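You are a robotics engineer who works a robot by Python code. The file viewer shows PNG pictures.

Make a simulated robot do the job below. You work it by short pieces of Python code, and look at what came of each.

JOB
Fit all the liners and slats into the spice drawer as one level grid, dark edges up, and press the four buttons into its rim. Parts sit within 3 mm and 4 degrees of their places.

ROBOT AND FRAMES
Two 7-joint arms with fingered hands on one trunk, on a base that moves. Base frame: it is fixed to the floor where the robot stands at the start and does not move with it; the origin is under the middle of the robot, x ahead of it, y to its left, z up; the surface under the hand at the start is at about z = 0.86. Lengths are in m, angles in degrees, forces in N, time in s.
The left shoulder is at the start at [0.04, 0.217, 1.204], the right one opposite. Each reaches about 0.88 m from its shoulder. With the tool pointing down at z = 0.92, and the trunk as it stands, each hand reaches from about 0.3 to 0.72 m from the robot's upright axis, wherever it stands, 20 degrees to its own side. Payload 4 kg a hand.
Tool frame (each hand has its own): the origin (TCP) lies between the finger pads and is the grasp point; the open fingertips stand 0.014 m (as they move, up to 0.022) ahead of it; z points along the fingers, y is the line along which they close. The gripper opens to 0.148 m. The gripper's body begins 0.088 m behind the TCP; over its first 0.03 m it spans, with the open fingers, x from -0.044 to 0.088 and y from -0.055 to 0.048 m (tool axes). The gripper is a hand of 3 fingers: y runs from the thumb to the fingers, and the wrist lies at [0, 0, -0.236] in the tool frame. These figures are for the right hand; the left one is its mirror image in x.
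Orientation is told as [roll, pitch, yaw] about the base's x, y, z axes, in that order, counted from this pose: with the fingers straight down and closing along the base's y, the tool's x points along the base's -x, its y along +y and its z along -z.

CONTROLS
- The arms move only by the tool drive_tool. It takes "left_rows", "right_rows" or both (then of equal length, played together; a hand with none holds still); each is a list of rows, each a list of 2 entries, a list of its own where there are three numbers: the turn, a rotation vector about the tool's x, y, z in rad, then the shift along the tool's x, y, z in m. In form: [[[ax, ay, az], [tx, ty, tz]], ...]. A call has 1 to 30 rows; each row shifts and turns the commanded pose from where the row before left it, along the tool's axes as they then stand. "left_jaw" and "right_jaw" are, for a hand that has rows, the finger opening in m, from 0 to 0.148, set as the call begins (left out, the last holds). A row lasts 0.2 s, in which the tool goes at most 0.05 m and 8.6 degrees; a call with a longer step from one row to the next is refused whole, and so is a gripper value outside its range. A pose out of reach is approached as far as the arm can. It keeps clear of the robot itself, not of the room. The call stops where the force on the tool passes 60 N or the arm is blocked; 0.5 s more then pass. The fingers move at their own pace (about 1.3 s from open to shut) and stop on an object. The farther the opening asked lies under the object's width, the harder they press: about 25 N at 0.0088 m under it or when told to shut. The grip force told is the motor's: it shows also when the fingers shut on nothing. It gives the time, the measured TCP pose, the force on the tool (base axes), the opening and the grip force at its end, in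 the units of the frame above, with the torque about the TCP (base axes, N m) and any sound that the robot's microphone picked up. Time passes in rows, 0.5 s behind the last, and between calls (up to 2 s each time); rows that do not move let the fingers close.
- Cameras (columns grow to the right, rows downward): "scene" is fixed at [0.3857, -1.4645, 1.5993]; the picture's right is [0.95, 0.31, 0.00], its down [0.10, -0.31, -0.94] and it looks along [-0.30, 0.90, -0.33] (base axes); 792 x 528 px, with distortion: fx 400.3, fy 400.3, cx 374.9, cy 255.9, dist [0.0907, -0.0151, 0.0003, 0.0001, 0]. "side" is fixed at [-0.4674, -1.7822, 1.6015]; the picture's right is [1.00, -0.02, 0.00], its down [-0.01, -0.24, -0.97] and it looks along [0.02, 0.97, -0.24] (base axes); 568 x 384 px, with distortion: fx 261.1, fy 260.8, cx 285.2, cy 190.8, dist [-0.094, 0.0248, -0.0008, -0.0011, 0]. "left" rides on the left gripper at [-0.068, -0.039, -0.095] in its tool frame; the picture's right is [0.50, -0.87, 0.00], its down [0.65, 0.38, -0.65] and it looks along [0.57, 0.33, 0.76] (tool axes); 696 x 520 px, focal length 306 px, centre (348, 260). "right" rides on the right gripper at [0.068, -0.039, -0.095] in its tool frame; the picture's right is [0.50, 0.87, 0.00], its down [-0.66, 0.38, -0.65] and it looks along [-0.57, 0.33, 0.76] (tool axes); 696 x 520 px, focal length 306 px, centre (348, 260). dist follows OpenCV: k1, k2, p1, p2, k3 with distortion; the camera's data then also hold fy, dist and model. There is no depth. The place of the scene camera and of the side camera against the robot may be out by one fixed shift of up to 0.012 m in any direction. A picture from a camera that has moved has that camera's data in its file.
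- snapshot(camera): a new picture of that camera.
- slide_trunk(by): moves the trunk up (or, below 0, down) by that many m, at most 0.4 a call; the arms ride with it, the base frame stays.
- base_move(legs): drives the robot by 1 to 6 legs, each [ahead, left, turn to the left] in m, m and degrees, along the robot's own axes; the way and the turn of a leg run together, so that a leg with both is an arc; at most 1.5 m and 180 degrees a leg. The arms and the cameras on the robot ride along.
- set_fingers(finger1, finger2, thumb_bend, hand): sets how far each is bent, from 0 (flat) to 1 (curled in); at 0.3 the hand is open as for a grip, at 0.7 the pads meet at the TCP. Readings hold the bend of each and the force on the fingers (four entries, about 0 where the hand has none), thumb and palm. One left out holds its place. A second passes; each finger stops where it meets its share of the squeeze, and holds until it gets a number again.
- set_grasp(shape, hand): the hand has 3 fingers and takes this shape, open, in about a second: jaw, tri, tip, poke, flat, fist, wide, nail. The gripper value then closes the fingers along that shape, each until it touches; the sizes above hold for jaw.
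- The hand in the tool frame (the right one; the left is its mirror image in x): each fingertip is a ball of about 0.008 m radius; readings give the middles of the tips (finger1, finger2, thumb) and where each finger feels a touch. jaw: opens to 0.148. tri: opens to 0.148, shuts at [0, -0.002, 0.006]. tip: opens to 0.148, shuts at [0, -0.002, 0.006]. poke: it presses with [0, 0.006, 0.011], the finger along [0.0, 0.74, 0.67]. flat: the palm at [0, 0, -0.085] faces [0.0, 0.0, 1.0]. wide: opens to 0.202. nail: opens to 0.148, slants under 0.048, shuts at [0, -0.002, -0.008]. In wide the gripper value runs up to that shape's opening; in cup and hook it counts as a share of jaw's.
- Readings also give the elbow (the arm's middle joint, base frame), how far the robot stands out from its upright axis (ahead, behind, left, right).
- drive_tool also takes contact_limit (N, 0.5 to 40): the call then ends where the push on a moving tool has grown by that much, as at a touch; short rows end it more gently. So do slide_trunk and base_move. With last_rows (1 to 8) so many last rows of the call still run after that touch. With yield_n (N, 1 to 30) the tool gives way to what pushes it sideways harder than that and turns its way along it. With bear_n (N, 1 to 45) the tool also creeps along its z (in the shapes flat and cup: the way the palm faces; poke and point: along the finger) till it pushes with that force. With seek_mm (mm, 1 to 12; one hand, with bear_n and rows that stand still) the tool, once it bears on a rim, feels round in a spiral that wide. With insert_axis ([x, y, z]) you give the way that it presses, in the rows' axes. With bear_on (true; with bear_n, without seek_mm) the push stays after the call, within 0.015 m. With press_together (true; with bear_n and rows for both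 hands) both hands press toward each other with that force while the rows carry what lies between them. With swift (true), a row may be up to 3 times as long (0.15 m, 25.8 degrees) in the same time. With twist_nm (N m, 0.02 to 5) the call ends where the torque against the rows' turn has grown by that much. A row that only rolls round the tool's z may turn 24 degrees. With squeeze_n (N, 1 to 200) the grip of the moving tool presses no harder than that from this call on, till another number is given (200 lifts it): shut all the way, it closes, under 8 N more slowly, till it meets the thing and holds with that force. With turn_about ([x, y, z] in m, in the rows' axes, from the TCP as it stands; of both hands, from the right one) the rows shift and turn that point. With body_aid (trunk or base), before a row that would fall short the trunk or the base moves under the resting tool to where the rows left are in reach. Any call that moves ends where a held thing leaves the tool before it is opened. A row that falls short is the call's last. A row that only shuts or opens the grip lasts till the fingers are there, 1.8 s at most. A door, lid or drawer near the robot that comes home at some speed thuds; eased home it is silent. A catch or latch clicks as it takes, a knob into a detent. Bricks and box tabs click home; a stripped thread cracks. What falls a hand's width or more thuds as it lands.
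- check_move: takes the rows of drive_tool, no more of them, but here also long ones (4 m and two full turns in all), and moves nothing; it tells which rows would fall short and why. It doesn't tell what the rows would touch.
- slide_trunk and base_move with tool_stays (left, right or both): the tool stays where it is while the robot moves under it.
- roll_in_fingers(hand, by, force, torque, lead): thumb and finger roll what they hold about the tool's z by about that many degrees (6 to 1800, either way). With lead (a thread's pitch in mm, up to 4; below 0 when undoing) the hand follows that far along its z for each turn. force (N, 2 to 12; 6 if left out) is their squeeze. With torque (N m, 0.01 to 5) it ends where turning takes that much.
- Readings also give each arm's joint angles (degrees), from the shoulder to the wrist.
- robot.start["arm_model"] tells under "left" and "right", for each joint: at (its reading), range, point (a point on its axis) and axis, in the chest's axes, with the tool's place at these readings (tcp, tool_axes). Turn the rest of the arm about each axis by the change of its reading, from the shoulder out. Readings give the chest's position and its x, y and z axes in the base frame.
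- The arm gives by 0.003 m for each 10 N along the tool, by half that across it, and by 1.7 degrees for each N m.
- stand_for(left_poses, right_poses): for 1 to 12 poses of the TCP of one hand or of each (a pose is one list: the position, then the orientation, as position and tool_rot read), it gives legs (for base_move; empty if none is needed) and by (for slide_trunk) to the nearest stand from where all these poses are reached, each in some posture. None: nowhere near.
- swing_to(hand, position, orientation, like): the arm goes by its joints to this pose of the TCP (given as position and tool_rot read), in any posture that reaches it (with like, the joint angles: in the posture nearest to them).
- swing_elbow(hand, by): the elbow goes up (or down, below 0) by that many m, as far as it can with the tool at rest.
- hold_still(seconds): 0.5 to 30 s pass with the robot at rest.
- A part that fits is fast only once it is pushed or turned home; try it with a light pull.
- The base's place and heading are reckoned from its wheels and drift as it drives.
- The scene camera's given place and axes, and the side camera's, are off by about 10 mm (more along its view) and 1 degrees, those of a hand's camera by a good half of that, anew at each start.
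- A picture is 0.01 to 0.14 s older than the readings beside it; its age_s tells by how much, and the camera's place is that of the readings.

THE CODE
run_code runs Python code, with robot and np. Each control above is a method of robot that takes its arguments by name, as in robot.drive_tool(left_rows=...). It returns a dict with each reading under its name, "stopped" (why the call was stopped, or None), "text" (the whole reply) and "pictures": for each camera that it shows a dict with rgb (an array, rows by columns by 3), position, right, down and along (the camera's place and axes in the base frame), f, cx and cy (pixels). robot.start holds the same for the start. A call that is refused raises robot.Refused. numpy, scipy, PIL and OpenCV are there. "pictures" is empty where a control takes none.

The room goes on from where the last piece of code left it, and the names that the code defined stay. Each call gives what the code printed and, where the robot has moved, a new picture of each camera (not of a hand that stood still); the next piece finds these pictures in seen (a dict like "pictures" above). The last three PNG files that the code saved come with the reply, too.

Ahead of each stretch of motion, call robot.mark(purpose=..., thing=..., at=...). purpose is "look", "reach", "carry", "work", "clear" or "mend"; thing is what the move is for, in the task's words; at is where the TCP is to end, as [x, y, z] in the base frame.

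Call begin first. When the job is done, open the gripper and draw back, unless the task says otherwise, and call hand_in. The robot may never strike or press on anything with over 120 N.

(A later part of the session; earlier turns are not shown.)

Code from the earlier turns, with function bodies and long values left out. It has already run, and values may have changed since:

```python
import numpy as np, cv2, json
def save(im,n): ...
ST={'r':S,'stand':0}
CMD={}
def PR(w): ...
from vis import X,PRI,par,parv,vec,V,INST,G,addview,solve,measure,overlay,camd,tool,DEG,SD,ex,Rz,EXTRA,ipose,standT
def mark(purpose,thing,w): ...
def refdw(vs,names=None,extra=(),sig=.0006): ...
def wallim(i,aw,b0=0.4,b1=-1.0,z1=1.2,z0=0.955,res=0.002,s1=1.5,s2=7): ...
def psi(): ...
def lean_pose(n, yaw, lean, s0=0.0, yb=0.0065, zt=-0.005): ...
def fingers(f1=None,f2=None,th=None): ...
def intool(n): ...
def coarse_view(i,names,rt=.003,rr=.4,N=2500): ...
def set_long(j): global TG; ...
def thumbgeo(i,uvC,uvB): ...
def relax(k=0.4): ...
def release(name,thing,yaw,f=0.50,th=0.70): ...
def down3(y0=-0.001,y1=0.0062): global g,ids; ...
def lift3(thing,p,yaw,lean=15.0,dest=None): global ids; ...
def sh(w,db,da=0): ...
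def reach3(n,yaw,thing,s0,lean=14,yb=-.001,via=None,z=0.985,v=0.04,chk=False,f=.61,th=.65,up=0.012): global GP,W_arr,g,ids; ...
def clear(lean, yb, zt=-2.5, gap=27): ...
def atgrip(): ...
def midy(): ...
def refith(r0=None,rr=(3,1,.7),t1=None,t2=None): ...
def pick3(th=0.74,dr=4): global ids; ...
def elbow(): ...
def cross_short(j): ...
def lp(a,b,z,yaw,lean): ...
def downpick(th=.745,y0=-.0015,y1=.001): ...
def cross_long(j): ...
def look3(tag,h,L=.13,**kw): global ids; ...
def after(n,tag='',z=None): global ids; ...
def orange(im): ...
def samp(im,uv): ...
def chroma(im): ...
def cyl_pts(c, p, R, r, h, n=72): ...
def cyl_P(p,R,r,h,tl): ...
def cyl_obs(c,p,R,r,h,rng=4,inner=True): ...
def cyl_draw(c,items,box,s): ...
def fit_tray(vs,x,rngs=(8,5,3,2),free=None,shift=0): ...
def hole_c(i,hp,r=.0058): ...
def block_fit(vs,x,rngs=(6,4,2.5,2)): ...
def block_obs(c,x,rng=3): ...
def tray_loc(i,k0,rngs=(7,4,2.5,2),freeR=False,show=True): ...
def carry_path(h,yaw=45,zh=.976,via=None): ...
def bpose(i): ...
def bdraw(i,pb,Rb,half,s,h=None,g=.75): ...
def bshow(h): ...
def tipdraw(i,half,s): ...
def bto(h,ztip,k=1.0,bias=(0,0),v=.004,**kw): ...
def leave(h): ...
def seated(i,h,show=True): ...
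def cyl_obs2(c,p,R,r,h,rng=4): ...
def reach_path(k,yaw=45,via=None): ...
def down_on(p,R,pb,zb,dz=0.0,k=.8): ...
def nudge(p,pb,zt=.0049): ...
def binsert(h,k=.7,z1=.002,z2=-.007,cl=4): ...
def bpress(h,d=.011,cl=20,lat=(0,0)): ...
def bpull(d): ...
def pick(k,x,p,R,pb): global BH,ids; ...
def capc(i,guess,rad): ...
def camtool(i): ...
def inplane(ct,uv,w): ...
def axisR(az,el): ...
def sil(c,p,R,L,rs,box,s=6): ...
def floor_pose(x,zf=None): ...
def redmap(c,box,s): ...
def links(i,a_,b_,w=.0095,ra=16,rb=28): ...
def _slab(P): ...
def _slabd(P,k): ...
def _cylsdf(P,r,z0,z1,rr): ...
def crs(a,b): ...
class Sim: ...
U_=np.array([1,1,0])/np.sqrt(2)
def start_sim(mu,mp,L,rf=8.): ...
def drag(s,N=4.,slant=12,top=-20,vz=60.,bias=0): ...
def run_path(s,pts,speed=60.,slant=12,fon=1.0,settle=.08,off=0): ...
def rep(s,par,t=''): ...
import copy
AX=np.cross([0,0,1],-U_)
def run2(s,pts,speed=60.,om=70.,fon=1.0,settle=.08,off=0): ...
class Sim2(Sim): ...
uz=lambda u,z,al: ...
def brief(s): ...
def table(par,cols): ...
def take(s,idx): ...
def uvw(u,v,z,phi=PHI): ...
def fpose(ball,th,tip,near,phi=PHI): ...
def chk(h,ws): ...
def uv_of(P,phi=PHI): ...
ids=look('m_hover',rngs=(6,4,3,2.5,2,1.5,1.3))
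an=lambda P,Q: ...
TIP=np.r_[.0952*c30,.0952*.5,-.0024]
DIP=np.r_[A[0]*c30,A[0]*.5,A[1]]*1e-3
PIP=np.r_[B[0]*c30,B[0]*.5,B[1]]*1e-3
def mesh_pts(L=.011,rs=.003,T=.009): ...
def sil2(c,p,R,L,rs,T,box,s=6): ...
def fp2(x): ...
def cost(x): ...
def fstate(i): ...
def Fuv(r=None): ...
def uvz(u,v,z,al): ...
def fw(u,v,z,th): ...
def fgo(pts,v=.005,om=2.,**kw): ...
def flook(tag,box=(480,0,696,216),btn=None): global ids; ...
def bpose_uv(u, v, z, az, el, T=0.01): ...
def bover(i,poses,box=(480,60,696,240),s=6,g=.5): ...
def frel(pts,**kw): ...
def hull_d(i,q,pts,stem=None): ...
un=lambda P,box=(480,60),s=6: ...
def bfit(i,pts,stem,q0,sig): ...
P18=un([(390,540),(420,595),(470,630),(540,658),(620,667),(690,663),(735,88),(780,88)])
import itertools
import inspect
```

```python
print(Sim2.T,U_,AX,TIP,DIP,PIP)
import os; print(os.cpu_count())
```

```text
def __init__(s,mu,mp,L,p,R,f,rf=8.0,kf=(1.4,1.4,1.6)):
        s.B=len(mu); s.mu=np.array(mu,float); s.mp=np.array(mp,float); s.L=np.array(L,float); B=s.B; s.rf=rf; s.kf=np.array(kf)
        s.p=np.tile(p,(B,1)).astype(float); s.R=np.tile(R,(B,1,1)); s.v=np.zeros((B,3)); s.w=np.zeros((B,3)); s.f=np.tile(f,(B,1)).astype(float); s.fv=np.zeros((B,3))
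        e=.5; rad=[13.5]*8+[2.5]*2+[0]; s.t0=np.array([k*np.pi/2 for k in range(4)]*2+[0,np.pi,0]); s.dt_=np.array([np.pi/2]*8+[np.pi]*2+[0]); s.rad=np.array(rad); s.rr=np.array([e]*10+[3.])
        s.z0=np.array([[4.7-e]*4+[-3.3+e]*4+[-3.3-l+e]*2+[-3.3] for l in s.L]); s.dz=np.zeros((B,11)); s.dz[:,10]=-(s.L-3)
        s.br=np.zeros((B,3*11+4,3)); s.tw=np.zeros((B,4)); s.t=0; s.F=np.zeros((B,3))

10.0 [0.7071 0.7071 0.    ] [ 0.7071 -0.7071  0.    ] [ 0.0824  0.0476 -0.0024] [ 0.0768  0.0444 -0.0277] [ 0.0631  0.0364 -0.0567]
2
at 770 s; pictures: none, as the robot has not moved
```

```python
import itertools,time,shutil
print(shutil.which('gcc'),shutil.which('cc'))
def mk(par,u,v,z,az,el,f,al):
    # underside centre u,v,z ; stem along the diagonal turned by az; el tilt of the top face upward
    a_=(45+180-az)*DEG; n=np.array([np.cos(a_)*np.cos(el*DEG),np.sin(a_)*np.cos(el*DEG),np.sin(el*DEG)]); x=np.cross([0,0,1.],n)
    x=x/np.linalg.norm(x) if np.linalg.norm(x)>1e-6 else np.array([1.,0,0]); R=np.c_[x,np.cross(n,x),n]
    p=np.array(uvz(u,v,z,0)[:3])+3.3*n; P=np.array(par,float)
    m=Sim2(P[:,0],P[:,1],P[:,2],p,R,np.array(uvz(*f,0)[:3]),rf=5.7); m.fc=m.f.copy(); m.al=al; m.g=.04; return m
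par=list(itertools.product((.4,.5,.6),(.7,1.),(10,12)))
t0=time.time()
g_=31; zc=-60+14*np.cos(g_*DEG)+10*np.sin(g_*DEG); uc=-14*np.sqrt(1+np.sin(g_*DEG)**2)
ub=uc-(15.7+(zc+54.3)*(-np.sin(g_*DEG)))/np.cos(g_*DEG); print(uc,zc,ub)
m=mk(par,uc-.1,0,zc+.05,0,-g_,(ub-.3,0,-54.3),31)
cols=[]
for pts in ([uz(ub+4,-54.3,31)],[uz(ub+4,-50,31)],[uz(ub+4,-45,31)],[uz(ub+4,-35,31)]):
    run2(m,pts); cols.append(brief(m))
table(par,cols); print(time.time()-t0)
```

```text
None None
-15.74775497799552 -42.84927704106989 -27.183610828860367
(0.4, 0.7, 10) u-15 v-0 z-43 el-31 F4   | u-14 v-0 z-42 el-17 F5   | u-14 v-0 z-39 el-11 F6   | u-14 v-0 z-29 el-10 F6  
(0.4, 0.7, 12) u-15 v-0 z-43 el-31 F4   | u-14 v-0 z-42 el-18 F5   | u-14 v-0 z-39 el-7 F7    | u-14 v-0 z-34 el18 F9   
(0.4, 1.0, 10) u-15 v0 z-43 el-31 F4    | u-14 v0 z-42 el-17 F5    | u-14 v0 z-39 el-11 F6    | u-14 v0 z-29 el-10 F6   
(0.4, 1.0, 12) u-15 v0 z-43 el-31 F4    | u-14 v0 z-42 el-18 F5    | u-14 v-0 z-39 el-7 F7    | u-14 v-0 z-34 el18 F9   
(0.5, 0.7, 10) u-15 v0 z-43 el-31 F4    | u-14 v0 z-42 el-17 F5    | u-14 v0 z-42 el1 F8      | u-15 v0 z-42 el28 F7    
(0.5, 0.7, 12) u-15 v0 z-43 el-31 F4    | u-14 v0 z-42 el-18 F5    | u-14 v-0 z-40 el-6 F7    | u-14 v0 z-35 el18 F9    
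(0.5, 1.0, 10) u-15 v0 z-43 el-31 F4    | u-14 v0 z-42 el-17 F5    | u-14 v0 z-42 el1 F8      | u-15 v0 z-41 el32 F8    
(0.5, 1.0, 12) u-15 v0 z-43 el-31 F4    | u-14 v0 z-42 el-18 F5    | u-14 v-0 z-40 el-6 F7    | u-14 v0 z-35 el18 F9    
(0.6, 0.7, 10) u-15 v-0 z-43 el-31 F4   | u-14 v-0 z-42 el-17 F5   | u-14 v-0 z-42 el2 F8     | u-15 v-0 z-42 el28 F7   
(0.6, 0.7, 12) u-15 v-0 z-43 el-31 F4   | u-14 v0 z-42 el-18 F5    | u-14 v0 z-40 el-6 F7     | u-14 v0 z-35 el18 F9    
(0.6, 1.0, 10) u-15 v0 z-43 el-31 F4    | u-14 v0 z-42 el-17 F5    | u-14 v0 z-42 el2 F8      | u-15 v0 z-41 el32 F8    
(0.6, 1.0, 12) u-15 v0 z-43 el-31 F4    | u-14 v0 z-42 el-18 F5    | u-14 v0 z-40 el-6 F7     | u-14 v0 z-35 el18 F9    
5.1371729373931885
at 770 s; pictures: none, as the robot has not moved
```

```python
def mk3(par,c,n,f,al,fz=45.,rf=5.7):
    # c: underside centre (x,y,z), n: top-face normal; cell is x<0,y<0; fz: azimuth of the pad
    n=np.array(n,float); n/=np.linalg.norm(n); x=np.cross([0,0,1.],n); x=x/np.linalg.norm(x) if np.linalg.norm(x)>1e-6 else np.array([1.,0,0]); R=np.c_[x,np.cross(n,x),n]
    P=np.array(par,float); m=Sim2(P[:,0],P[:,1],P[:,2],np.array(c)+3.3*n,R,np.array(f,float),rf=rf); m.fc=m.f.copy(); m.al=al; m.fz=fz; m.g=.04; return m
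def fdir3(m): return np.array([-np.cos(m.fz*DEG)*np.sin(m.al*DEG),-np.sin(m.fz*DEG)*np.sin(m.al*DEG),np.cos(m.al*DEG)])
def run3(m,pts,speed=60.,om=70.,fon=1.0,settle=.05,off=0):
    for q in pts:
        al=q[3]; q=np.array(q[:3],float)+off; d=q-m.fc; n=max(1,int(max(np.linalg.norm(d,axis=-1).max()/speed,abs(al-m.al)/om)/4e-4)); f0=m.fc.copy(); a0=m.al
        wf=np.array([np.sin(m.fz*DEG),-np.cos(m.fz*DEG),0])*(al-a0)*DEG/(n*4e-4)
        for k in range(n):
            m.fc=f0+d*(k+1)/n; m.al=a0+(al-a0)*(k+1)/n; m.step(m.fc,fdir3(m),wf=wf,fon=fon)
    for k in range(int(settle/4e-4)): m.step(m.fc,fdir3(m),fon=fon)
def br3(m):
    n=m.R[:,:,2]; c=m.p+(m.T-3.3)*n
    return ['%.0f,%.0f,%.0f t%.0f a%.0f F%.0f'%(*c[k],-np.degrees(np.arcsin(np.clip(n[k,2],-1,1))),np.degrees(np.arctan2(n[k,1],n[k,0])),np.linalg.norm(m.F[k])) for k in range(m.B)]
par=[(mw,mp_,L_) for mw,mp_ in ((.4,.45),(.4,.6),(.5,.5),(.5,.6),(.5,.8),(.6,.6),(.6,.8),(.6,1.),(.8,.8),(.8,1.)) for L_ in (12,)]
t0=time.time()
for name,f0,f1 in (('beside',(-16,-21.5,-54.3),(-12.5,-20,-54.3)),('beside0',(-16,-23.5,-47),(-12.5,-22.5,-47)),('tip',(-26,-16,-54.3),(-22,-15.5,-54.3))):
    m=mk3(par,(-10.05,-14.05,-46),(1,0,0),f0,31); cols=[]
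    for dz in (0,8,20,34):
        run3(m,[(f1[0],f1[1],f1[2]+dz,31)]); cols.append(br3(m))
    print(name); table(par,cols)
print(time.time()-t0)
```

```text
beside
(0.4, 0.45, 12) 0,-14,-46 t-0 a0 F4      | 0,-14,-42 t-0 a0 F4      | 0,-14,-32 t0 a0 F4       | 0,-14,-23 t0 a-0 F5     
(0.4, 0.6, 12) 0,-14,-46 t-0 a0 F4      | 0,-14,-41 t0 a0 F4       | 0,-14,-29 t-0 a0 F4      | 0,-14,-15 t0 a0 F4      
(0.5, 0.5, 12) 0,-14,-46 t-0 a0 F4      | 0,-14,-43 t0 a0 F4       | 0,-14,-35 t0 a-0 F5      | 0,-14,-27 t0 a0 F4      
(0.5, 0.6, 12) 0,-14,-46 t-0 a0 F4      | 0,-14,-42 t-0 a0 F4      | 0,-14,-34 t0 a0 F5       | 0,-14,-25 t0 a-0 F4     
(0.5, 0.8, 12) 0,-14,-46 t-0 a0 F4      | 0,-14,-42 t0 a0 F4       | 0,-14,-34 t0 a0 F5       | 0,-14,-25 t0 a0 F5      
(0.6, 0.6, 12) 0,-14,-46 t-0 a0 F4      | 0,-14,-43 t0 a0 F4       | 0,-14,-35 t0 a0 F5       | 0,-14,-28 t0 a0 F4      
(0.6, 0.8, 12) 0,-14,-46 t-0 a0 F4      | 0,-14,-43 t0 a0 F5       | 0,-14,-35 t0 a-0 F5      | 0,-14,-26 t0 a0 F4      
(0.6, 1.0, 12) 0,-14,-46 t-0 a0 F4      | 0,-14,-43 t-0 a0 F5      | 0,-14,-35 t0 a-0 F5      | 0,-14,-26 t0 a0 F4      
(0.8, 0.8, 12) 0,-14,-46 t-0 a0 F4      | 0,-14,-44 t0 a0 F5       | 0,-14,-36 t0 a0 F6       | 0,-14,-27 t0 a0 F4      
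(0.8, 1.0, 12) 0,-14,-46 t-0 a0 F4      | 0,-14,-44 t0 a0 F5       | 0,-14,-35 t0 a0 F6       | 0,-14,-26 t0 a0 F5      
beside0
(0.4, 0.45, 12) 0,-14,-46 t-0 a0 F4      | 0,-14,-43 t0 a0 F4       | -5,-14,-40 t22 a10 F3    | -10,-15,-41 t45 a19 F0  
(0.4, 0.6, 12) 0,-14,-46 t-0 a0 F4      | 0,-14,-41 t0 a0 F4       | 0,-14,-31 t0 a0 F4       | 0,-14,-17 t0 a0 F4      
(0.5, 0.5, 12) 0,-14,-46 t-0 a0 F4      | -0,-14,-46 t2 a2 F4      | -9,-15,-43 t39 a15 F2    | -9,-15,-48 t41 a16 F0   
(0.5, 0.6, 12) 0,-14,-46 t-0 a0 F4      | 0,-14,-42 t0 a0 F4       | -0,-14,-31 t0 a0 F4      | -7,-14,-26 t30 a14 F4   
(0.5, 0.8, 12) 0,-14,-46 t-0 a0 F4      | 0,-14,-41 t0 a0 F4       | 0,-14,-31 t0 a0 F4       | -0,-14,-18 t0 a0 F4     
(0.6, 0.6, 12) 0,-14,-46 t-0 a0 F4      | -1,-14,-46 t3 a2 F4      | -9,-15,-43 t41 a15 F2    | -10,-16,-47 t43 a15 F0  
(0.6, 0.8, 12) 0,-14,-46 t-0 a0 F4      | 0,-14,-41 t0 a0 F4       | -0,-14,-32 t1 a1 F4      | -0,-14,-19 t2 a1 F4     
(0.6, 1.0, 12) 0,-14,-46 t-0 a0 F4      | 0,-14,-41 t0 a0 F4       | -0,-14,-32 t1 a1 F4      | -0,-14,-19 t2 a1 F4     
(0.8, 0.8, 12) 0,-14,-46 t-0 a0 F4      | -1,-14,-46 t5 a3 F5      | -10,-15,-42 t46 a15 F3   | -11,-16,-46 t51 a17 F0  
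(0.8, 1.0, 12) 0,-14,-46 t-0 a0 F4      | -0,-14,-42 t0 a0 F5      | -1,-14,-32 t4 a2 F5      | -11,-15,-27 t50 a15 F3  
tip
(0.4, 0.45, 12) 0,-14,-46 t-0 a-0 F3     | 0,-14,-39 t0 a-0 F4      | 0,-14,-27 t0 a-0 F4      | 0,-14,-14 t0 a-0 F4     
(0.4, 0.6, 12) 0,-14,-46 t0 a-0 F3      | 0,-14,-39 t0 a-0 F4      | 0,-14,-27 t0 a-0 F4      | 0,-14,-13 t0 a-0 F4     
(0.5, 0.5, 12) 0,-14,-46 t0 a-0 F3      | 0,-14,-40 t0 a-0 F4      | 0,-14,-28 t0 a-0 F4      | 0,-14,-14 t0 a-0 F4     
(0.5, 0.6, 12) 0,-14,-46 t0 a-0 F3      | 0,-14,-40 t0 a-0 F4      | 0,-14,-28 t0 a-0 F4      | 0,-14,-14 t0 a-0 F4     
(0.5, 0.8, 12) 0,-14,-46 t0 a-0 F3      | 0,-14,-40 t0 a-0 F4      | 0,-14,-28 t0 a-0 F4      | 0,-14,-14 t0 a-0 F4     
(0.6, 0.6, 12) 0,-14,-46 t0 a-0 F3      | 0,-14,-40 t0 a-0 F4      | -5,-15,-36 t21 a-3 F8    | -12,-16,-30 t54 a-30 F6 
(0.6, 0.8, 12) 0,-14,-46 t-0 a-0 F4     | 0,-14,-40 t0 a-0 F4      | -3,-14,-34 t15 a-1 F8    | -11,-16,-29 t50 a-23 F6 
(0.6, 1.0, 12) 0,-14,-46 t-0 a-0 F4     | 0,-14,-40 t0 a-0 F4      | -3,-14,-34 t15 a-1 F8    | -11,-17,-28 t51 a-23 F6 
(0.8, 0.8, 12) 0,-14,-46 t-0 a-0 F4     | -3,-15,-45 t13 a-2 F8    | -10,-17,-41 t42 a-23 F6  | -14,-16,-34 t71 a-56 F3 
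(0.8, 1.0, 12) 0,-14,-46 t-0 a-0 F4     | -3,-15,-45 t13 a-2 F8    | -10,-17,-40 t44 a-24 F6  | -14,-17,-34 t75 a-53 F3 
21.2630717754364
at 770 s; pictures: none, as the robot has not moved
```

```python
def arc(y0,pre,n=9,al0=31,al1=0,yl=-22.5,yl1=-19,slide=5.,dy=9.):
    # ball path while the disc tips over the edge (x=0,z=0); tau tilt; the ball sits 'slide' behind the edge along the face
    out=[]
    for tau in np.linspace(0,90,n+1):
        t=tau*DEG; nn=np.array([-np.cos(t),np.sin(t)]); tt=np.array([np.sin(t),np.cos(t)]); b=(15.7-pre)*nn-slide*tt+(pre*.5)*tt
        out.append((b[0],yl+(yl1-yl)*tau/90,b[1],al0+(al1-al0)*tau/90))
    return out
t0=time.time()
par=[(.4,.45,12),(.4,.6,12),(.5,.5,12),(.5,.6,12),(.5,.8,12),(.6,.6,12),(.6,.8,12),(.6,1.,12),(.8,1.,12)]
for zb in (-8,-4):
  m=mk3(par,(-10.05,-14.05,-16),(1,0,0),(-16,-21.8-(zb+8)*.3,-16+zb),31); m.g=0.; cols=[]
  run3(m,[(-12.5,-21.5,-16+zb,31)]); m.g=.04
  A=arc(0,3.,yl=-21.5,yl1=-19)
  for pts in (A[:1],A[1:4],A[4:7],A[7:],[(5,-12,12.7,0)],[(4,-5,12.7,0)]):
    run3(m,pts); cols.append(br3(m))
  print(zb); table(par,cols)
print(time.time()-t0)
```

```text
-8
(0.4, 0.45, 12) 0,-14,0 t0 a0 F3         | 1,-14,1 t25 a0 F3        | 3,-13,3 t42 a-0 F3       | 6,-12,3 t59 a-0 F4       | 10,-5,-0 t90 a80 F4      | 10,2,-0 t90 a65 F4      
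(0.4, 0.6, 12) 0,-14,4 t0 a0 F3         | 3,-13,5 t27 a0 F3        | 6,-13,4 t59 a1 F3        | 9,-12,-0 t90 a55 F3      | 18,-5,-0 t90 a89 F3      | 18,1,-0 t90 a34 F3      
(0.5, 0.5, 12) -0,-14,-1 t4 a0 F4       | -0,-14,-1 t30 a-0 F4     | 2,-14,2 t44 a-0 F4       | 4,-13,3 t58 a-1 F5       | 8,-6,1 t87 a9 F4         | 5,2,-0 t90 a-46 F4      
(0.5, 0.6, 12) 0,-14,1 t3 a0 F4         | 1,-14,2 t31 a0 F4        | 4,-13,2 t61 a0 F4        | 7,-13,0 t89 a10 F4       | 15,-7,-0 t90 a82 F4      | 16,-0,-0 t90 a18 F4     
(0.5, 0.8, 12) 0,-14,1 t4 a0 F4         | 1,-14,2 t34 a0 F4        | 4,-13,3 t59 a0 F4        | 7,-13,-0 t89 a26 F4      | 15,-6,-0 t90 a85 F4      | 16,0,-0 t90 a16 F4      
(0.6, 0.6, 12) -0,-14,-3 t8 a0 F4       | -1,-14,-2 t32 a-0 F4     | 1,-14,1 t45 a-0 F4       | 4,-13,2 t59 a-1 F5       | 9,-8,1 t82 a-8 F8        | 5,2,-0 t90 a-45 F4      
(0.6, 0.8, 12) -0,-14,-3 t6 a0 F5       | -1,-14,-2 t34 a0 F4      | 1,-14,0 t51 a-0 F4       | 4,-13,2 t64 a-1 F5       | 6,-5,-0 t90 a111 F4      | 6,2,-0 t90 a131 F4      
(0.6, 1.0, 12) 0,-14,-3 t1 a0 F4        | -1,-14,-2 t33 a-0 F5     | -1,-14,-1 t64 a-0 F5     | 2,-13,-0 t90 a79 F4      | 10,-6,-0 t90 a86 F4      | 11,0,-0 t90 a56 F4      
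(0.8, 1.0, 12) -1,-14,-5 t11 a-0 F6     | -2,-14,-3 t38 a0 F5      | -2,-14,-1 t67 a-0 F5     | 1,-13,-0 t90 a78 F5      | 10,-7,-0 t90 a115 F5     | 11,-1,-0 t90 a38 F5     
-4
(0.4, 0.45, 12) 0,-14,-5 t0 a0 F4        | -1,-14,-4 t19 a-0 F4     | -2,-14,-3 t41 a-0 F4     | -3,-14,-2 t65 a-0 F4     | -4,-13,-0 t90 a-176 F4   | -5,-6,-0 t90 a101 F4    
(0.4, 0.6, 12) 0,-14,-6 t0 a0 F4        | -1,-14,-3 t14 a-0 F3     | -1,-14,-2 t37 a-0 F4     | -2,-14,-1 t63 a-1 F4     | -1,-7,-0 t90 a54 F4      | -2,-0,-0 t90 a95 F4     
(0.5, 0.5, 12) 0,-14,-6 t1 a0 F4        | -2,-14,-5 t22 a-0 F4     | -4,-14,-4 t44 a-0 F3     | -5,-14,-2 t70 a-0 F3     | -5,-13,0 t89 a-174 F4    | -5,-13,1 t85 a-128 F4   
(0.5, 0.6, 12) 0,-14,-6 t1 a0 F4        | -1,-14,-4 t17 a-0 F3     | -2,-14,-3 t40 a-0 F4     | -3,-14,-1 t65 a-1 F4     | 3,-13,1 t77 a-1 F8       | -3,-2,-0 t90 a-72 F4    
(0.5, 0.8, 12) 0,-14,-7 t1 a0 F4        | -1,-14,-4 t18 a-0 F3     | -2,-14,-3 t38 a-0 F4     | -3,-14,-1 t65 a-1 F4     | 3,-12,1 t76 a2 F9        | -3,-2,-0 t90 a-25 F4    
(0.6, 0.6, 12) -0,-14,-7 t4 a0 F4       | -3,-14,-6 t26 a-0 F4     | -5,-14,-4 t48 a-0 F3     | -6,-14,-2 t73 a-0 F3     | -6,-13,1 t85 a-168 F4    | -6,-13,2 t81 a-130 F4   
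(0.6, 0.8, 12) -0,-14,-7 t2 a-0 F4      | -2,-14,-5 t21 a-0 F4     | -2,-14,-3 t41 a-0 F4     | -3,-14,-2 t67 a-1 F4     | 3,-13,1 t77 a-9 F10      | -2,-2,-0 t90 a-37 F5    
(0.6, 1.0, 12) 0,-14,-7 t0 a0 F4        | -2,-14,-4 t22 a-0 F4     | -1,-14,-2 t37 a-0 F4     | -2,-14,-1 t64 a-1 F5     | 2,-7,0 t86 a17 F6        | -1,-1,-0 t90 a-26 F5    
(0.8, 1.0, 12) -1,-14,-8 t8 a0 F5       | -3,-14,-5 t26 a-0 F4     | -2,-14,-3 t44 a-0 F4     | -3,-14,-1 t68 a-1 F5     | 3,-13,1 t79 a-25 F11     | 0,-0,-0 t89 a-2 F6      
24.811891317367554
at 770 s; pictures: none, as the robot has not moved
```

```python
def br2(m):
    n=m.R[:,:,2]; c=m.p-3.3*n; V_=np.array([1,-1,0])/np.sqrt(2)
    return ['u%.0f v%.0f z%.0f el%.0f/%.0f F%.0f'%(c[k]@U_,c[k]@V_,c[k,2],np.degrees(np.arctan2(n[k,2],-n[k]@U_))%360,np.degrees(np.arcsin(n[k]@V_)),np.linalg.norm(m.F[k])) for k in range(m.B)]
def table(par,cols,w=27):
    for k,q in enumerate(par): print(q,'|'.join(('%-'+str(w)+'s')%c[k] for c in cols))
par=[(.4,.6,12),(.4,.6,10),(.5,.5,12),(.5,.6,12),(.5,.8,11),(.6,.6,10),(.6,.8,12),(.6,1.,12),(.8,.8,11)]
t0=time.time()
m=mk(par,-15.6,0,-43.2,0,27,(-28,0,-34.7),31); m.fz=45; m.g=0; run3(m,[uz(-23.5,-34.7,31)]); m.g=.04; cols=[br2(m)]
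m.g=.3
for pts in ([uz(-30,-36,31)],[uz(-36,-44,28)],[uz(-42,-54.3,24)]):
    run3(m,pts,settle=.2); cols.append(br2(m))
table(par,cols); m0=copy.deepcopy(m); print(time.time()-t0)
```

```text
(0.4, 0.6, 12) u-15 v0 z-43 el28/-0 F5    |u-14 v0 z-47 el19/-0 F0    |u-14 v0 z-47 el19/-0 F0    |u-14 v0 z-47 el19/-0 F0    
(0.4, 0.6, 10) u-15 v0 z-43 el28/-0 F5    |u-14 v0 z-47 el19/-0 F0    |u-14 v0 z-47 el19/-0 F0    |u-14 v0 z-47 el19/-0 F0    
(0.5, 0.5, 12) u-15 v0 z-43 el28/-0 F5    |u-14 v-0 z-47 el16/-0 F0   |u-14 v-0 z-47 el16/-0 F0   |u-14 v-0 z-47 el16/-0 F0   
(0.5, 0.6, 12) u-15 v0 z-43 el28/-0 F5    |u-14 v-0 z-47 el17/-0 F0   |u-14 v-0 z-47 el17/-0 F0   |u-14 v-0 z-47 el17/-0 F0   
(0.5, 0.8, 11) u-15 v0 z-43 el28/-0 F5    |u-14 v-0 z-47 el17/0 F0    |u-14 v-0 z-47 el17/0 F0    |u-14 v-0 z-47 el17/0 F0    
(0.6, 0.6, 10) u-15 v0 z-43 el28/0 F5     |u-14 v-0 z-47 el16/0 F0    |u-14 v-0 z-47 el16/-0 F0   |u-14 v-0 z-47 el16/-0 F0   
(0.6, 0.8, 12) u-15 v0 z-43 el28/-0 F5    |u-14 v0 z-47 el15/0 F0     |u-14 v0 z-47 el15/0 F0     |u-14 v0 z-47 el15/0 F0     
(0.6, 1.0, 12) u-15 v0 z-43 el28/-0 F5    |u-14 v-0 z-47 el15/-0 F0   |u-14 v-0 z-47 el15/-0 F0   |u-14 v-0 z-47 el15/-0 F0   
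(0.8, 0.8, 11) u-15 v0 z-43 el27/0 F5     |u-14 v0 z-47 el15/-0 F0    |u-14 v0 z-47 el15/-0 F0    |u-14 v0 z-47 el15/-0 F0    
8.712616682052612
at 770 s; pictures: none, as the robot has not moved
```

```python
t0=time.time()
m=mk(par,-15.6,0,-43.2,0,27,(-28,0,-34.7),31); m.fz=45; m.g=0; run3(m,[uz(-23.5,-34.7,31)]); m.g=.1; cols=[]
for pts in ([uz(-20,-30,31)],[uz(-17.5,-30,31)],[uz(-19,-36,31)],[uz(-21,-41,31)],[uz(-32,-38,28),uz(-42,-50,24),uz(-42,-54.3,24)]):
    run3(m,pts,settle=.1); cols.append(br2(m))
table(par,cols); m0=copy.deepcopy(m); print(time.time()-t0)
for pre in (1.5,3.):
    m=copy.deepcopy(m0); cols=[]
    for pts in ([uz(-39.3+pre,-54.3,24)],[uz(-40.5+pre,-48,24)],[uz(-41+pre,-42,24)],[uz(-40+pre,-36,24)],[uz(-37+pre,-30,24)],[uz(-33+pre,-25,24)],[uz(-44,-20,24)]):
        run3(m,pts,settle=.05 if pts[0][2]<-21 else .4); cols.append(br2(m))
    print(pre); table(par,cols,26)
print(time.time()-t0)
```

```text
(0.4, 0.6, 12) u-17 v0 z-42 el50/-0 F6    |u-17 v0 z-41 el56/-0 F8    |u-14 v0 z-44 el24/-0 F9    |u-14 v-0 z-46 el12/-0 F9   |u-15 v-0 z-46 el8/-0 F0    
(0.4, 0.6, 10) u-17 v0 z-42 el50/-0 F6    |u-17 v0 z-41 el56/-0 F8    |u-14 v0 z-44 el24/-0 F9    |u-13 v0 z-45 el6/-0 F9     |u-15 v-0 z-46 el0/-0 F0    
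(0.5, 0.5, 12) u-17 v-0 z-42 el48/0 F6    |u-17 v-0 z-42 el53/0 F8    |u-14 v-0 z-44 el23/0 F9    |u-14 v0 z-46 el10/0 F9     |u-16 v0 z-46 el4/0 F0      
(0.5, 0.6, 12) u-17 v0 z-42 el50/-0 F6    |u-17 v0 z-41 el55/-0 F9    |u-14 v0 z-44 el23/-0 F9    |u-14 v0 z-46 el10/0 F9     |u-17 v-0 z-46 el1/-0 F0    
(0.5, 0.8, 11) u-17 v-0 z-41 el54/0 F7    |u-18 v-0 z-41 el58/0 F10   |u-15 v-0 z-44 el26/0 F10   |u-14 v-0 z-44 el9/0 F9     |u-15 v0 z-46 el0/-0 F0     
(0.6, 0.6, 10) u-17 v0 z-42 el50/-0 F6    |u-17 v0 z-41 el54/-0 F9    |u-14 v0 z-44 el23/-0 F9    |u-13 v0 z-44 el3/-0 F10    |u-14 v0 z-46 el358/-0 F0   
(0.6, 0.8, 12) u-17 v0 z-41 el54/-0 F7    |u-18 v0 z-41 el58/-0 F10   |u-15 v0 z-43 el26/-0 F10   |u-14 v-0 z-45 el13/-0 F9   |u-15 v-0 z-46 el10/-0 F0   
(0.6, 1.0, 12) u-17 v-0 z-41 el54/0 F8    |u-18 v-0 z-41 el59/0 F10   |u-15 v-0 z-43 el26/0 F10   |u-14 v-0 z-45 el14/-0 F9   |u-15 v0 z-46 el13/0 F0     
(0.8, 0.8, 11) u-17 v-0 z-41 el53/0 F7    |u-18 v-0 z-41 el58/0 F10   |u-15 v-0 z-43 el25/0 F10   |u-14 v-0 z-44 el8/0 F9     |u-14 v-0 z-46 el0/-0 F0    
19.542837381362915
1.5
(0.4, 0.6, 12) u-16 v-0 z-46 el7/-0 F0   |u-16 v-0 z-46 el5/-0 F0   |u-17 v-0 z-46 el1/-0 F0   |u-17 v-0 z-46 el360/-0 F0 |u-17 v-0 z-46 el0/-0 F0   |u-17 v-0 z-46 el0/-0 F0   |u-17 v-0 z-46 el0/-0 F0   
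(0.4, 0.6, 10) u-15 v-0 z-46 el0/-0 F0   |u-15 v-0 z-46 el0/-0 F0   |u-15 v-0 z-46 el0/-0 F0   |u-15 v-0 z-46 el0/-0 F0   |u-15 v-0 z-46 el0/-0 F0   |u-15 v-0 z-46 el0/-0 F0   |u-15 v-0 z-46 el0/-0 F0   
(0.5, 0.5, 12) u-17 v0 z-46 el1/0 F0     |u-17 v0 z-46 el360/0 F0   |u-17 v0 z-46 el0/0 F0     |u-17 v0 z-46 el0/0 F0     |u-17 v0 z-46 el0/0 F0     |u-17 v0 z-46 el0/0 F0     |u-17 v0 z-46 el0/0 F0     
(0.5, 0.6, 12) u-17 v-0 z-46 el360/-0 F0 |u-17 v-0 z-46 el0/-0 F0   |u-17 v-0 z-46 el0/-0 F0   |u-17 v-0 z-46 el0/-0 F0   |u-17 v-0 z-46 el0/-0 F0   |u-17 v-0 z-46 el0/-0 F0   |u-17 v-0 z-46 el0/-0 F0   
(0.5, 0.8, 11) u-15 v0 z-46 el0/-0 F0    |u-15 v0 z-46 el0/-0 F0    |u-15 v0 z-46 el0/-0 F0    |u-15 v0 z-46 el0/-0 F0    |u-15 v0 z-46 el0/-0 F0    |u-15 v0 z-46 el0/-0 F0    |u-15 v0 z-46 el0/-0 F0    
(0.6, 0.6, 10) u-14 v0 z-46 el358/-0 F0  |u-14 v0 z-46 el358/-0 F0  |u-14 v0 z-46 el358/-0 F0  |u-14 v0 z-46 el358/-0 F0  |u-14 v0 z-46 el358/-0 F0  |u-14 v0 z-46 el358/-0 F0  |u-14 v0 z-46 el358/-0 F0  
(0.6, 0.8, 12) u-15 v-0 z-46 el9/-0 F0   |u-16 v-0 z-46 el7/-0 F0   |u-16 v-0 z-46 el5/-0 F0   |u-17 v-0 z-46 el2/-0 F0   |u-18 v-0 z-46 el0/-0 F0   |u-18 v-0 z-46 el0/-0 F0   |u-18 v-0 z-46 el0/-0 F0   
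(0.6, 1.0, 12) u-14 v-0 z-47 el14/0 F0   |u-14 v0 z-47 el14/0 F0    |u-14 v0 z-47 el14/0 F0    |u-14 v0 z-47 el14/0 F0    |u-14 v0 z-47 el14/0 F0    |u-14 v0 z-47 el14/0 F0    |u-14 v0 z-47 el14/0 F0    
(0.8, 0.8, 11) u-14 v-0 z-46 el0/-0 F0   |u-14 v-0 z-46 el0/-0 F0   |u-14 v-0 z-46 el0/-0 F0   |u-14 v-0 z-46 el0/-0 F0   |u-14 v-0 z-46 el0/-0 F0   |u-14 v-0 z-46 el0/-0 F0   |u-14 v-0 z-46 el0/-0 F0   
3.0
(0.4, 0.6, 12) u-16 v-0 z-46 el7/-0 F0   |u-16 v-0 z-46 el4/-0 F0   |u-17 v-0 z-46 el0/-0 F0   |u-17 v-0 z-46 el360/-0 F0 |u-17 v-0 z-46 el0/-0 F0   |u-17 v-0 z-46 el0/-0 F0   |u-17 v-0 z-46 el0/-0 F0   
(0.4, 0.6, 10) u-15 v-0 z-46 el0/-0 F0   |u-15 v-0 z-46 el0/-0 F0   |u-15 v-0 z-46 el0/-0 F0   |u-15 v-0 z-46 el0/-0 F0   |u-15 v-0 z-46 el0/-0 F0   |u-15 v-0 z-46 el0/-0 F0   |u-15 v-0 z-46 el0/-0 F0   
(0.5, 0.5, 12) u-17 v0 z-46 el1/0 F0     |u-17 v0 z-46 el360/0 F0   |u-17 v0 z-46 el0/0 F0     |u-17 v0 z-46 el0/0 F0     |u-17 v0 z-46 el0/0 F0     |u-17 v0 z-46 el0/0 F0     |u-17 v0 z-46 el0/0 F0     
(0.5, 0.6, 12) u-17 v-0 z-46 el0/-0 F0   |u-17 v-0 z-46 el0/-0 F0   |u-17 v-0 z-46 el0/-0 F0   |u-17 v-0 z-46 el0/-0 F0   |u-17 v-0 z-46 el0/-0 F0   |u-17 v-0 z-46 el0/-0 F0   |u-17 v-0 z-46 el0/-0 F0   
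(0.5, 0.8, 11) u-15 v0 z-46 el0/-0 F0    |u-15 v0 z-46 el0/-0 F0    |u-15 v0 z-46 el0/-0 F0    |u-15 v0 z-46 el0/-0 F0    |u-15 v0 z-46 el0/-0 F0    |u-15 v0 z-46 el0/-0 F0    |u-15 v0 z-46 el0/-0 F0    
(0.6, 0.6, 10) u-14 v0 z-46 el358/-0 F0  |u-14 v0 z-46 el358/-0 F0  |u-14 v0 z-46 el358/-0 F0  |u-14 v0 z-46 el358/-0 F0  |u-14 v0 z-46 el358/-0 F0  |u-14 v0 z-46 el358/-0 F0  |u-14 v0 z-46 el358/-0 F0  
(0.6, 0.8, 12) u-15 v-0 z-46 el9/-0 F0   |u-16 v-0 z-46 el7/-0 F0   |u-16 v-0 z-46 el5/-0 F0   |u-17 v-0 z-46 el1/-0 F0   |u-18 v-0 z-46 el0/-0 F0   |u-18 v-0 z-46 el0/-0 F0   |u-18 v-0 z-46 el0/-0 F0   
(0.6, 1.0, 12) u-14 v0 z-47 el14/0 F0    |u-14 v0 z-47 el14/0 F0    |u-14 v0 z-47 el14/0 F0    |u-14 v0 z-47 el14/0 F0    |u-14 v0 z-47 el14/0 F0    |u-14 v0 z-47 el14/0 F0    |u-14 v0 z-47 el14/0 F0    
(0.8, 0.8, 11) u-14 v-0 z-46 el0/-0 F0   |u-14 v-0 z-46 el0/-0 F0   |u-14 v-0 z-46 el0/-0 F0   |u-14 v-0 z-46 el0/-0 F0   |u-14 v-0 z-46 el0/-0 F0   |u-14 v-0 z-46 el0/-0 F0   |u-14 v-0 z-46 el0/-0 F0   
45.39083552360535
at 770 s; pictures: none, as the robot has not moved
```

```python
t0=time.time()
m=mk(par,-15.6,0,-43.2,0,27,(-28,0,-34.7),31); m.fz=45; m.g=0; run3(m,[uz(-23.5,-34.7,31)]); m.g=.1; cols=[]
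for pts,g_ in (([uz(-21,-29,31)],.1),([uz(-27,-24,31)],.5),([uz(-36,-32,28),uz(-42,-46,24),uz(-42,-54.3,24)],.5)):
    m.g=g_; run3(m,pts,settle=.2); cols.append(br2(m))
table(par,cols); m.g=.1; m0=copy.deepcopy(m); print(time.time()-t0)
for pre in (1.5,3.):
    m=copy.deepcopy(m0); cols=[]
    for pts in ([uz(-39.3+pre,-54.3,24)],[uz(-40.5+pre,-48,24)],[uz(-41+pre,-42,24)],[uz(-40+pre,-36,24)],[uz(-37+pre,-30,24)],[uz(-33+pre,-25,24)],[uz(-44,-20,24)]):
        if pts[0][2]>-21: m.g=.5
        run3(m,pts,settle=.05 if pts[0][2]<-21 else .3); cols.append(br2(m))
    print(pre); table(par,cols,26)
print(time.time()-t0)
```

```text
(0.4, 0.6, 12) u-17 v0 z-42 el52/-0 F5    |u-17 v-0 z-50 el43/-0 F0   |u-17 v-0 z-50 el43/-0 F0   
(0.4, 0.6, 10) u-17 v0 z-42 el52/-0 F5    |u-18 v-0 z-51 el48/-0 F0   |u-18 v-0 z-51 el48/-0 F0   
(0.5, 0.5, 12) u-17 v0 z-42 el49/-0 F4    |u-17 v-0 z-50 el43/-0 F0   |u-17 v-0 z-50 el43/-0 F0   
(0.5, 0.6, 12) u-17 v0 z-42 el52/-0 F5    |u-18 v0 z-50 el43/-0 F0    |u-18 v-0 z-50 el43/-0 F0   
(0.5, 0.8, 11) u-18 v-0 z-41 el56/0 F6    |u-18 v0 z-50 el45/0 F0     |u-18 v0 z-50 el45/0 F0     
(0.6, 0.6, 10) u-17 v0 z-41 el51/-0 F5    |u-17 v-0 z-50 el43/0 F0    |u-17 v-0 z-50 el43/0 F0    
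(0.6, 0.8, 12) u-18 v0 z-41 el56/-0 F6    |u-17 v-0 z-50 el43/-0 F0   |u-17 v-0 z-50 el43/-0 F0   
(0.6, 1.0, 12) u-18 v0 z-41 el58/-0 F6    |u-18 v-0 z-50 el43/-0 F0   |u-18 v-0 z-50 el43/-0 F0   
(0.8, 0.8, 11) u-18 v-0 z-41 el55/0 F6    |u-17 v0 z-50 el45/0 F0     |u-17 v0 z-50 el45/0 F0     
12.728111505508423
1.5
(0.4, 0.6, 12) u-16 v-0 z-50 el41/0 F1   |u-18 v-0 z-48 el56/-0 F2  |u-19 v0 z-46 el71/-0 F2   |u-20 v-0 z-44 el86/-0 F2  |u-21 v-0 z-41 el100/0 F4  |u-23 v-0 z-38 el115/0 F7  |u-25 v-0 z-50 el137/-0 F0 
(0.4, 0.6, 10) u-17 v-0 z-51 el47/0 F2   |u-18 v-0 z-49 el62/-0 F2  |u-19 v-0 z-47 el76/-0 F1  |u-20 v0 z-44 el90/-0 F1   |u-22 v-0 z-42 el105/0 F4  |u-23 v0 z-38 el121/-0 F6  |u-25 v0 z-51 el132/0 F0   
(0.5, 0.5, 12) u-16 v-0 z-50 el42/0 F1   |u-18 v-0 z-48 el57/0 F2   |u-19 v-0 z-46 el71/-0 F2  |u-20 v-0 z-44 el86/-0 F2  |u-21 v-0 z-41 el100/0 F4  |u-23 v0 z-38 el115/-0 F7  |u-24 v0 z-49 el131/-0 F0  
(0.5, 0.6, 12) u-16 v-0 z-50 el41/0 F1   |u-18 v-0 z-48 el57/0 F2   |u-19 v-0 z-46 el71/-0 F2  |u-20 v-0 z-44 el86/-0 F2  |u-21 v-0 z-41 el100/0 F4  |u-23 v0 z-38 el115/-0 F7  |u-24 v0 z-49 el132/-0 F0  
(0.5, 0.8, 11) u-17 v0 z-50 el44/-0 F1   |u-18 v0 z-48 el59/-0 F2   |u-19 v0 z-46 el74/0 F2    |u-20 v0 z-44 el88/0 F1    |u-21 v0 z-41 el102/-0 F4  |u-23 v0 z-38 el118/-0 F7  |u-25 v-0 z-50 el135/-2 F0 
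(0.6, 0.6, 10) u-17 v-0 z-50 el43/0 F1   |u-18 v-0 z-48 el58/0 F2   |u-19 v-0 z-46 el72/0 F2   |u-20 v-0 z-44 el87/0 F2   |u-21 v0 z-41 el101/-0 F4  |u-23 v-0 z-38 el117/0 F7  |u-24 v-0 z-50 el127/1 F0  
(0.6, 0.8, 12) u-16 v-0 z-50 el42/0 F1   |u-18 v-0 z-48 el57/0 F2   |u-19 v-0 z-46 el71/-0 F2  |u-20 v-0 z-44 el86/-0 F2  |u-21 v-0 z-41 el100/0 F4  |u-23 v-0 z-38 el116/0 F7  |u-24 v-0 z-49 el127/2 F0  
(0.6, 1.0, 12) u-16 v-0 z-50 el42/0 F1   |u-18 v-0 z-48 el57/0 F2   |u-19 v-0 z-46 el71/0 F2   |u-20 v-0 z-44 el86/-0 F2  |u-21 v-0 z-41 el100/0 F4  |u-23 v-0 z-38 el115/0 F7  |u-24 v-0 z-49 el127/2 F0  
(0.8, 0.8, 11) u-17 v0 z-50 el45/0 F1    |u-18 v0 z-49 el60/0 F2    |u-19 v0 z-46 el74/0 F2    |u-20 v0 z-44 el88/0 F1    |u-22 v0 z-41 el103/-0 F4  |u-23 v0 z-38 el119/-0 F7  |u-24 v-0 z-50 el126/4 F0  
3.0
(0.4, 0.6, 12) u-16 v-0 z-50 el41/0 F2   |u-18 v-0 z-48 el55/-0 F3  |u-19 v-0 z-46 el71/-0 F3  |u-20 v-0 z-43 el86/-0 F3  |u-21 v-0 z-41 el99/0 F6   |u-23 v-0 z-38 el116/0 F8  |u-25 v-0 z-50 el137/-0 F0 
(0.4, 0.6, 10) u-17 v-0 z-51 el47/0 F3   |u-18 v-0 z-49 el61/-0 F4  |u-19 v-0 z-47 el77/-0 F3  |u-20 v0 z-44 el90/-0 F3   |u-22 v-0 z-41 el105/0 F5  |u-23 v0 z-38 el122/-0 F8  |u-25 v0 z-51 el132/0 F0   
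(0.5, 0.5, 12) u-16 v-0 z-50 el41/0 F3   |u-18 v-0 z-48 el56/0 F3   |u-19 v-0 z-46 el71/-0 F3  |u-20 v-0 z-44 el87/-0 F3  |u-21 v-0 z-41 el100/0 F6  |u-23 v0 z-38 el116/-0 F8  |u-24 v0 z-49 el131/-0 F0  
(0.5, 0.6, 12) u-16 v-0 z-50 el41/0 F2   |u-18 v-0 z-48 el56/0 F3   |u-19 v-0 z-46 el71/-0 F3  |u-20 v-0 z-43 el86/-0 F3  |u-21 v-0 z-41 el100/0 F6  |u-23 v-0 z-38 el116/0 F8  |u-24 v-0 z-49 el132/0 F0  
(0.5, 0.8, 11) u-17 v0 z-50 el44/-0 F3   |u-18 v0 z-49 el58/-0 F3   |u-19 v0 z-46 el74/0 F3    |u-20 v0 z-44 el89/0 F3    |u-21 v0 z-41 el102/-0 F5  |u-23 v0 z-38 el119/-0 F8  |u-24 v-0 z-50 el135/-3 F0 
(0.6, 0.6, 10) u-17 v-0 z-50 el43/0 F3   |u-18 v-0 z-48 el57/0 F3   |u-19 v-0 z-46 el73/0 F3   |u-20 v-0 z-44 el88/0 F3   |u-21 v0 z-41 el101/-0 F5  |u-23 v0 z-38 el118/-0 F8  |u-24 v0 z-51 el128/-1 F0  
(0.6, 0.8, 12) u-16 v-0 z-50 el41/0 F3   |u-18 v-0 z-48 el56/-0 F3  |u-19 v-0 z-46 el71/-0 F3  |u-20 v-0 z-44 el87/-0 F3  |u-21 v0 z-41 el100/-0 F6  |u-23 v0 z-38 el117/-0 F8  |u-24 v0 z-49 el127/-3 F0  
(0.6, 1.0, 12) u-16 v-0 z-50 el41/0 F3   |u-18 v-0 z-48 el56/0 F3   |u-19 v-0 z-46 el71/-0 F3  |u-20 v-0 z-44 el87/-0 F3  |u-21 v0 z-41 el100/-0 F6  |u-23 v0 z-38 el116/-0 F8  |u-24 v0 z-49 el128/-3 F0  
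(0.8, 0.8, 11) u-17 v0 z-50 el45/0 F3    |u-18 v0 z-49 el59/0 F4    |u-19 v-0 z-46 el74/0 F3   |u-20 v0 z-44 el89/0 F3    |u-21 v0 z-41 el103/-0 F5  |u-23 v0 z-38 el120/-0 F8  |u-24 v-0 z-50 el125/4 F0  
43.50586938858032
at 770 s; pictures: none, as the robot has not moved
```

```python
m1=copy.deepcopy(m); t0=time.time()
for name,path in (('high',([(-36,-25,-39,24)],[(-29,-21,-38,24)],[(-22,-18,-37,24)],[(-14,-15,-36.5,24)],[(-18,-17,-36,24),(-18,-24.5,-44,28),(-18,-22.5,-54.3,31)],[(-12.5,-20,-54.3,31)])),
                  ('mid',([(-36,-25,-43,24)],[(-29,-21,-41,24)],[(-22,-19,-38,24)],[(-14,-19,-38,24)],[(-18,-20,-38,24),(-18,-24.5,-44,28),(-18,-22.5,-54.3,31)],[(-12.5,-20,-54.3,31)])),
                  ('low',([(-26,-37,-45,24),(-24,-35,-54.3,24)],[(-20,-29,-54.3,24)],[(-17,-24,-54.3,24)],[(-14,-21,-54.3,28)],[(-12.5,-20,-54.3,31)],[(-12.5,-20,-44,31)]))):
    m=copy.deepcopy(m1); m.g=.15; cols=[]
    for pts in path:
        run3(m,pts); cols.append(br3(m))
    print(name); table(par,cols,26)
print(time.time()-t0)
```

```text
high
(0.4, 0.6, 12) -12,-12,-43 t-43 a46 F0   |-11,-11,-43 t-39 a45 F2   |-10,-11,-44 t-22 a42 F8   |-8,-11,-47 t16 a36 F8     |-10,-16,-46 t-6 a43 F20   |-8,-15,-47 t-1 a39 F23    
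(0.4, 0.6, 10) -13,-13,-43 t-48 a44 F0   |-12,-12,-43 t-45 a42 F2   |-10,-11,-43 t-32 a41 F9   |-6,-13,-47 t19 a20 F6     |-9,-18,-46 t-5 a29 F21    |-6,-16,-47 t-2 a26 F22    
(0.5, 0.5, 12) -12,-12,-42 t-48 a46 F0   |-12,-12,-42 t-45 a46 F3   |-11,-11,-41 t-32 a46 F10  |-8,-12,-47 t17 a33 F7     |-10,-17,-46 t-5 a41 F21   |-9,-16,-47 t1 a39 F24     
(0.5, 0.6, 12) -12,-12,-42 t-47 a45 F0   |-12,-12,-42 t-44 a45 F3   |-10,-11,-41 t-31 a45 F10  |-8,-12,-47 t16 a34 F7     |-10,-16,-46 t-6 a41 F20   |-8,-15,-47 t-0 a39 F23    
(0.5, 0.8, 11) -13,-12,-43 t-45 a49 F0   |-12,-11,-43 t-42 a48 F2   |-11,-10,-43 t-29 a47 F9   |-9,-11,-47 t19 a37 F8     |-11,-16,-46 t-3 a45 F22   |-9,-15,-47 t2 a44 F24     
(0.6, 0.6, 10) -12,-12,-43 t-51 a46 F0   |-12,-12,-43 t-49 a46 F2   |-11,-11,-42 t-39 a46 F9   |-9,-11,-46 t22 a39 F6     |-11,-16,-46 t-3 a48 F21   |-10,-15,-46 t0 a47 F24    
(0.6, 0.8, 12) -13,-12,-41 t-52 a49 F0   |-12,-12,-41 t-49 a49 F4   |-11,-11,-40 t-38 a48 F11  |-10,-9,-40 t-5 a47 F13    |-13,-13,-43 t-42 a66 F11  |-12,-13,-43 t-42 a66 F17  
(0.6, 1.0, 12) -13,-12,-41 t-51 a50 F0   |-12,-12,-41 t-48 a50 F3   |-11,-11,-40 t-37 a49 F11  |-9,-9,-40 t-2 a46 F12     |-13,-13,-44 t-41 a66 F12  |-12,-13,-44 t-41 a64 F18  
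(0.8, 0.8, 11) -12,-13,-41 t-55 a38 F0   |-12,-13,-41 t-52 a39 F3   |-11,-12,-40 t-42 a40 F10  |-9,-10,-39 t-7 a41 F13    |-12,-13,-43 t-45 a58 F11  |-12,-13,-43 t-45 a57 F17  
mid
(0.4, 0.6, 12) -12,-12,-43 t-43 a46 F0   |-11,-11,-43 t-33 a42 F0   |-8,-11,-46 t-3 a37 F0     |-8,-11,-46 t6 a35 F7      |-9,-16,-44 t-41 a17 F11   |-8,-15,-44 t-39 a14 F16   
(0.4, 0.6, 10) -13,-13,-43 t-48 a44 F0   |-11,-12,-43 t-42 a41 F3   |-8,-11,-45 t-4 a34 F0     |-7,-12,-46 t5 a32 F7      |-9,-16,-44 t-42 a17 F11   |-8,-16,-44 t-39 a13 F17   
(0.5, 0.5, 12) -12,-12,-42 t-48 a46 F0   |-11,-11,-42 t-30 a45 F0   |-9,-11,-45 t-3 a40 F1     |-9,-11,-45 t5 a40 F8      |-9,-14,-43 t-39 a12 F4    |-7,-13,-43 t-28 a17 F7    
(0.5, 0.6, 12) -12,-12,-42 t-47 a45 F0   |-11,-11,-42 t-31 a44 F0   |-9,-11,-45 t-3 a39 F1     |-8,-11,-46 t5 a39 F8      |-10,-15,-44 t-42 a28 F12  |-9,-14,-44 t-41 a24 F17   
(0.5, 0.8, 11) -13,-12,-43 t-45 a49 F0   |-12,-11,-43 t-40 a47 F3   |-10,-10,-43 t-8 a45 F2    |-9,-10,-43 t-4 a44 F11    |-12,-14,-44 t-43 a55 F12  |-12,-13,-43 t-44 a52 F17  
(0.6, 0.6, 10) -12,-12,-43 t-51 a46 F0   |-12,-12,-42 t-46 a46 F4   |-10,-10,-41 t-15 a43 F3   |-9,-10,-41 t-10 a43 F11   |-12,-13,-44 t-48 a51 F10  |-12,-12,-44 t-47 a49 F16  
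(0.6, 0.8, 12) -13,-12,-41 t-52 a49 F0   |-12,-12,-41 t-47 a49 F4   |-10,-10,-39 t-20 a46 F4   |-9,-10,-39 t-16 a46 F13   |-13,-13,-43 t-42 a66 F11  |-12,-13,-43 t-42 a65 F17  
(0.6, 1.0, 12) -13,-12,-41 t-51 a50 F0   |-12,-12,-41 t-46 a50 F4   |-10,-10,-40 t-19 a46 F4   |-10,-10,-39 t-16 a46 F13  |-13,-13,-43 t-42 a67 F11  |-12,-13,-43 t-42 a67 F17  
(0.8, 0.8, 11) -12,-13,-41 t-55 a38 F0   |-12,-13,-41 t-50 a39 F4   |-9,-11,-39 t-22 a39 F4    |-9,-11,-39 t-17 a39 F12   |-12,-14,-43 t-45 a59 F11  |-12,-13,-43 t-45 a58 F18  
low
(0.4, 0.6, 12) -12,-12,-43 t-43 a46 F0   |-12,-12,-43 t-43 a44 F1   |-12,-12,-43 t-42 a43 F5   |-11,-11,-43 t-41 a44 F8   |-11,-11,-43 t-32 a43 F7   |-10,-9,-39 t-15 a49 F7    
(0.4, 0.6, 10) -13,-13,-43 t-48 a44 F0   |-12,-12,-43 t-48 a42 F0   |-12,-12,-43 t-47 a44 F6   |-12,-12,-43 t-46 a44 F9   |-11,-12,-43 t-45 a44 F10  |-10,-10,-41 t-13 a45 F8   
(0.5, 0.5, 12) -12,-12,-42 t-48 a46 F0   |-12,-12,-42 t-48 a46 F1   |-12,-12,-42 t-48 a45 F6   |-12,-12,-42 t-46 a44 F9   |-11,-11,-42 t-32 a42 F5   |-11,-9,-38 t-16 a50 F7    
(0.5, 0.6, 12) -12,-12,-42 t-47 a45 F0   |-12,-12,-42 t-48 a45 F1   |-12,-12,-42 t-47 a44 F6   |-12,-12,-42 t-47 a44 F9   |-11,-11,-42 t-38 a44 F7   |-10,-9,-38 t-18 a48 F7    
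(0.5, 0.8, 11) -13,-12,-43 t-45 a49 F0   |-12,-12,-43 t-45 a49 F2   |-12,-11,-43 t-46 a49 F6   |-12,-11,-43 t-45 a49 F9   |-12,-11,-43 t-45 a49 F10  |-10,-9,-42 t-14 a48 F8    
(0.6, 0.6, 10) -12,-12,-43 t-51 a46 F0   |-12,-12,-43 t-51 a46 F0   |-12,-12,-43 t-51 a46 F6   |-12,-12,-43 t-51 a46 F10  |-12,-12,-43 t-50 a46 F11  |-10,-10,-41 t-16 a46 F8   
(0.6, 0.8, 12) -13,-12,-41 t-52 a49 F0   |-13,-12,-41 t-52 a49 F1   |-13,-12,-41 t-53 a50 F7   |-12,-12,-41 t-53 a50 F10  |-12,-12,-41 t-52 a50 F11  |-11,-10,-39 t-23 a48 F8   
(0.6, 1.0, 12) -13,-12,-41 t-51 a50 F0   |-13,-12,-41 t-51 a51 F2   |-13,-12,-41 t-52 a51 F7   |-13,-12,-41 t-52 a51 F11  |-12,-12,-41 t-52 a51 F11  |-11,-10,-39 t-25 a49 F8   
(0.8, 0.8, 11) -12,-13,-41 t-55 a38 F0   |-12,-13,-41 t-55 a38 F0   |-12,-13,-41 t-52 a39 F6   |-12,-12,-41 t-53 a39 F10  |-12,-12,-41 t-53 a39 F11  |-10,-11,-39 t-23 a41 F8   
40.58147096633911
at 770 s; pictures: none, as the robot has not moved
```

```python
p,R=PR(CMD['right']); print('cmd ball',uv_of(p+R@TIP).round(1))
mark('mend','fallen button',fw(-30,0,-26,40)[:3])
frel([(1.5,0,5.5,0),(-5,0,10,-2),(-10,0,8,-6)],v=.008,om=5,contact_limit=6)
b=flook('laid')
```

```text
cmd ball [-26.7  -0.  -35. ]
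t=771.3 right cmd [ 0.0949 -0.0901  0.9675] [-14.7  -27.92 -28.2 ] err [ 1.6 -0.9 -2.6 -0.2 -0.5 -0.3] F [-1.1 -0.  -0.9] T [ 0.02 -0.    0.01] w 0.1757 g 0.0 q [  99   38 -116  121 -160  135  166]
   ['stops so far: 1, the hardest at 65 N']
  tips [[82.2, 47.7, -2.2], [-81.7, 48.5, -2.2], [0.7, -94.8, -3.2]] ff [0.1, 0.0, 0.1, 0.1, 0.0, 0.0] w 0.1757 g 0.0 []
view 522 right n 1019 med 0.41 >1px 0.10 dt [-0.4  0.1  1.3] dr [ 0.07 -0.2   0.1 ] 
view 523 left n 1199 med 0.15 >1px 0.02 dt [0.7 0.1 0. ] dr [ 0.09  0.03 -0.12] 
  right at [ 0.0971 -0.092   0.967 ] [-14.74 -28.23 -28.72] moved est by [ 2.2 -1.9 -0.5] [-0.03 -0.31 -0.52]
  left at [-0.1689  0.361   1.1299] [145.92  -0.21  -0.14] moved est by [ 0.8 -0.6  0.4] [-0.    0.06  0.06]
ball uvz [-33.2   0.3 -28.2] ab [ 44.4 -39.7] dip [ 36.3 -31.7] pip [ 31.5 -27.2] z 27.7 slant 25.9 theta 40.3 F uvz [-0.8 -0.8 -0.9]
at 771 s; pictures: scene, right, side, a.png
```

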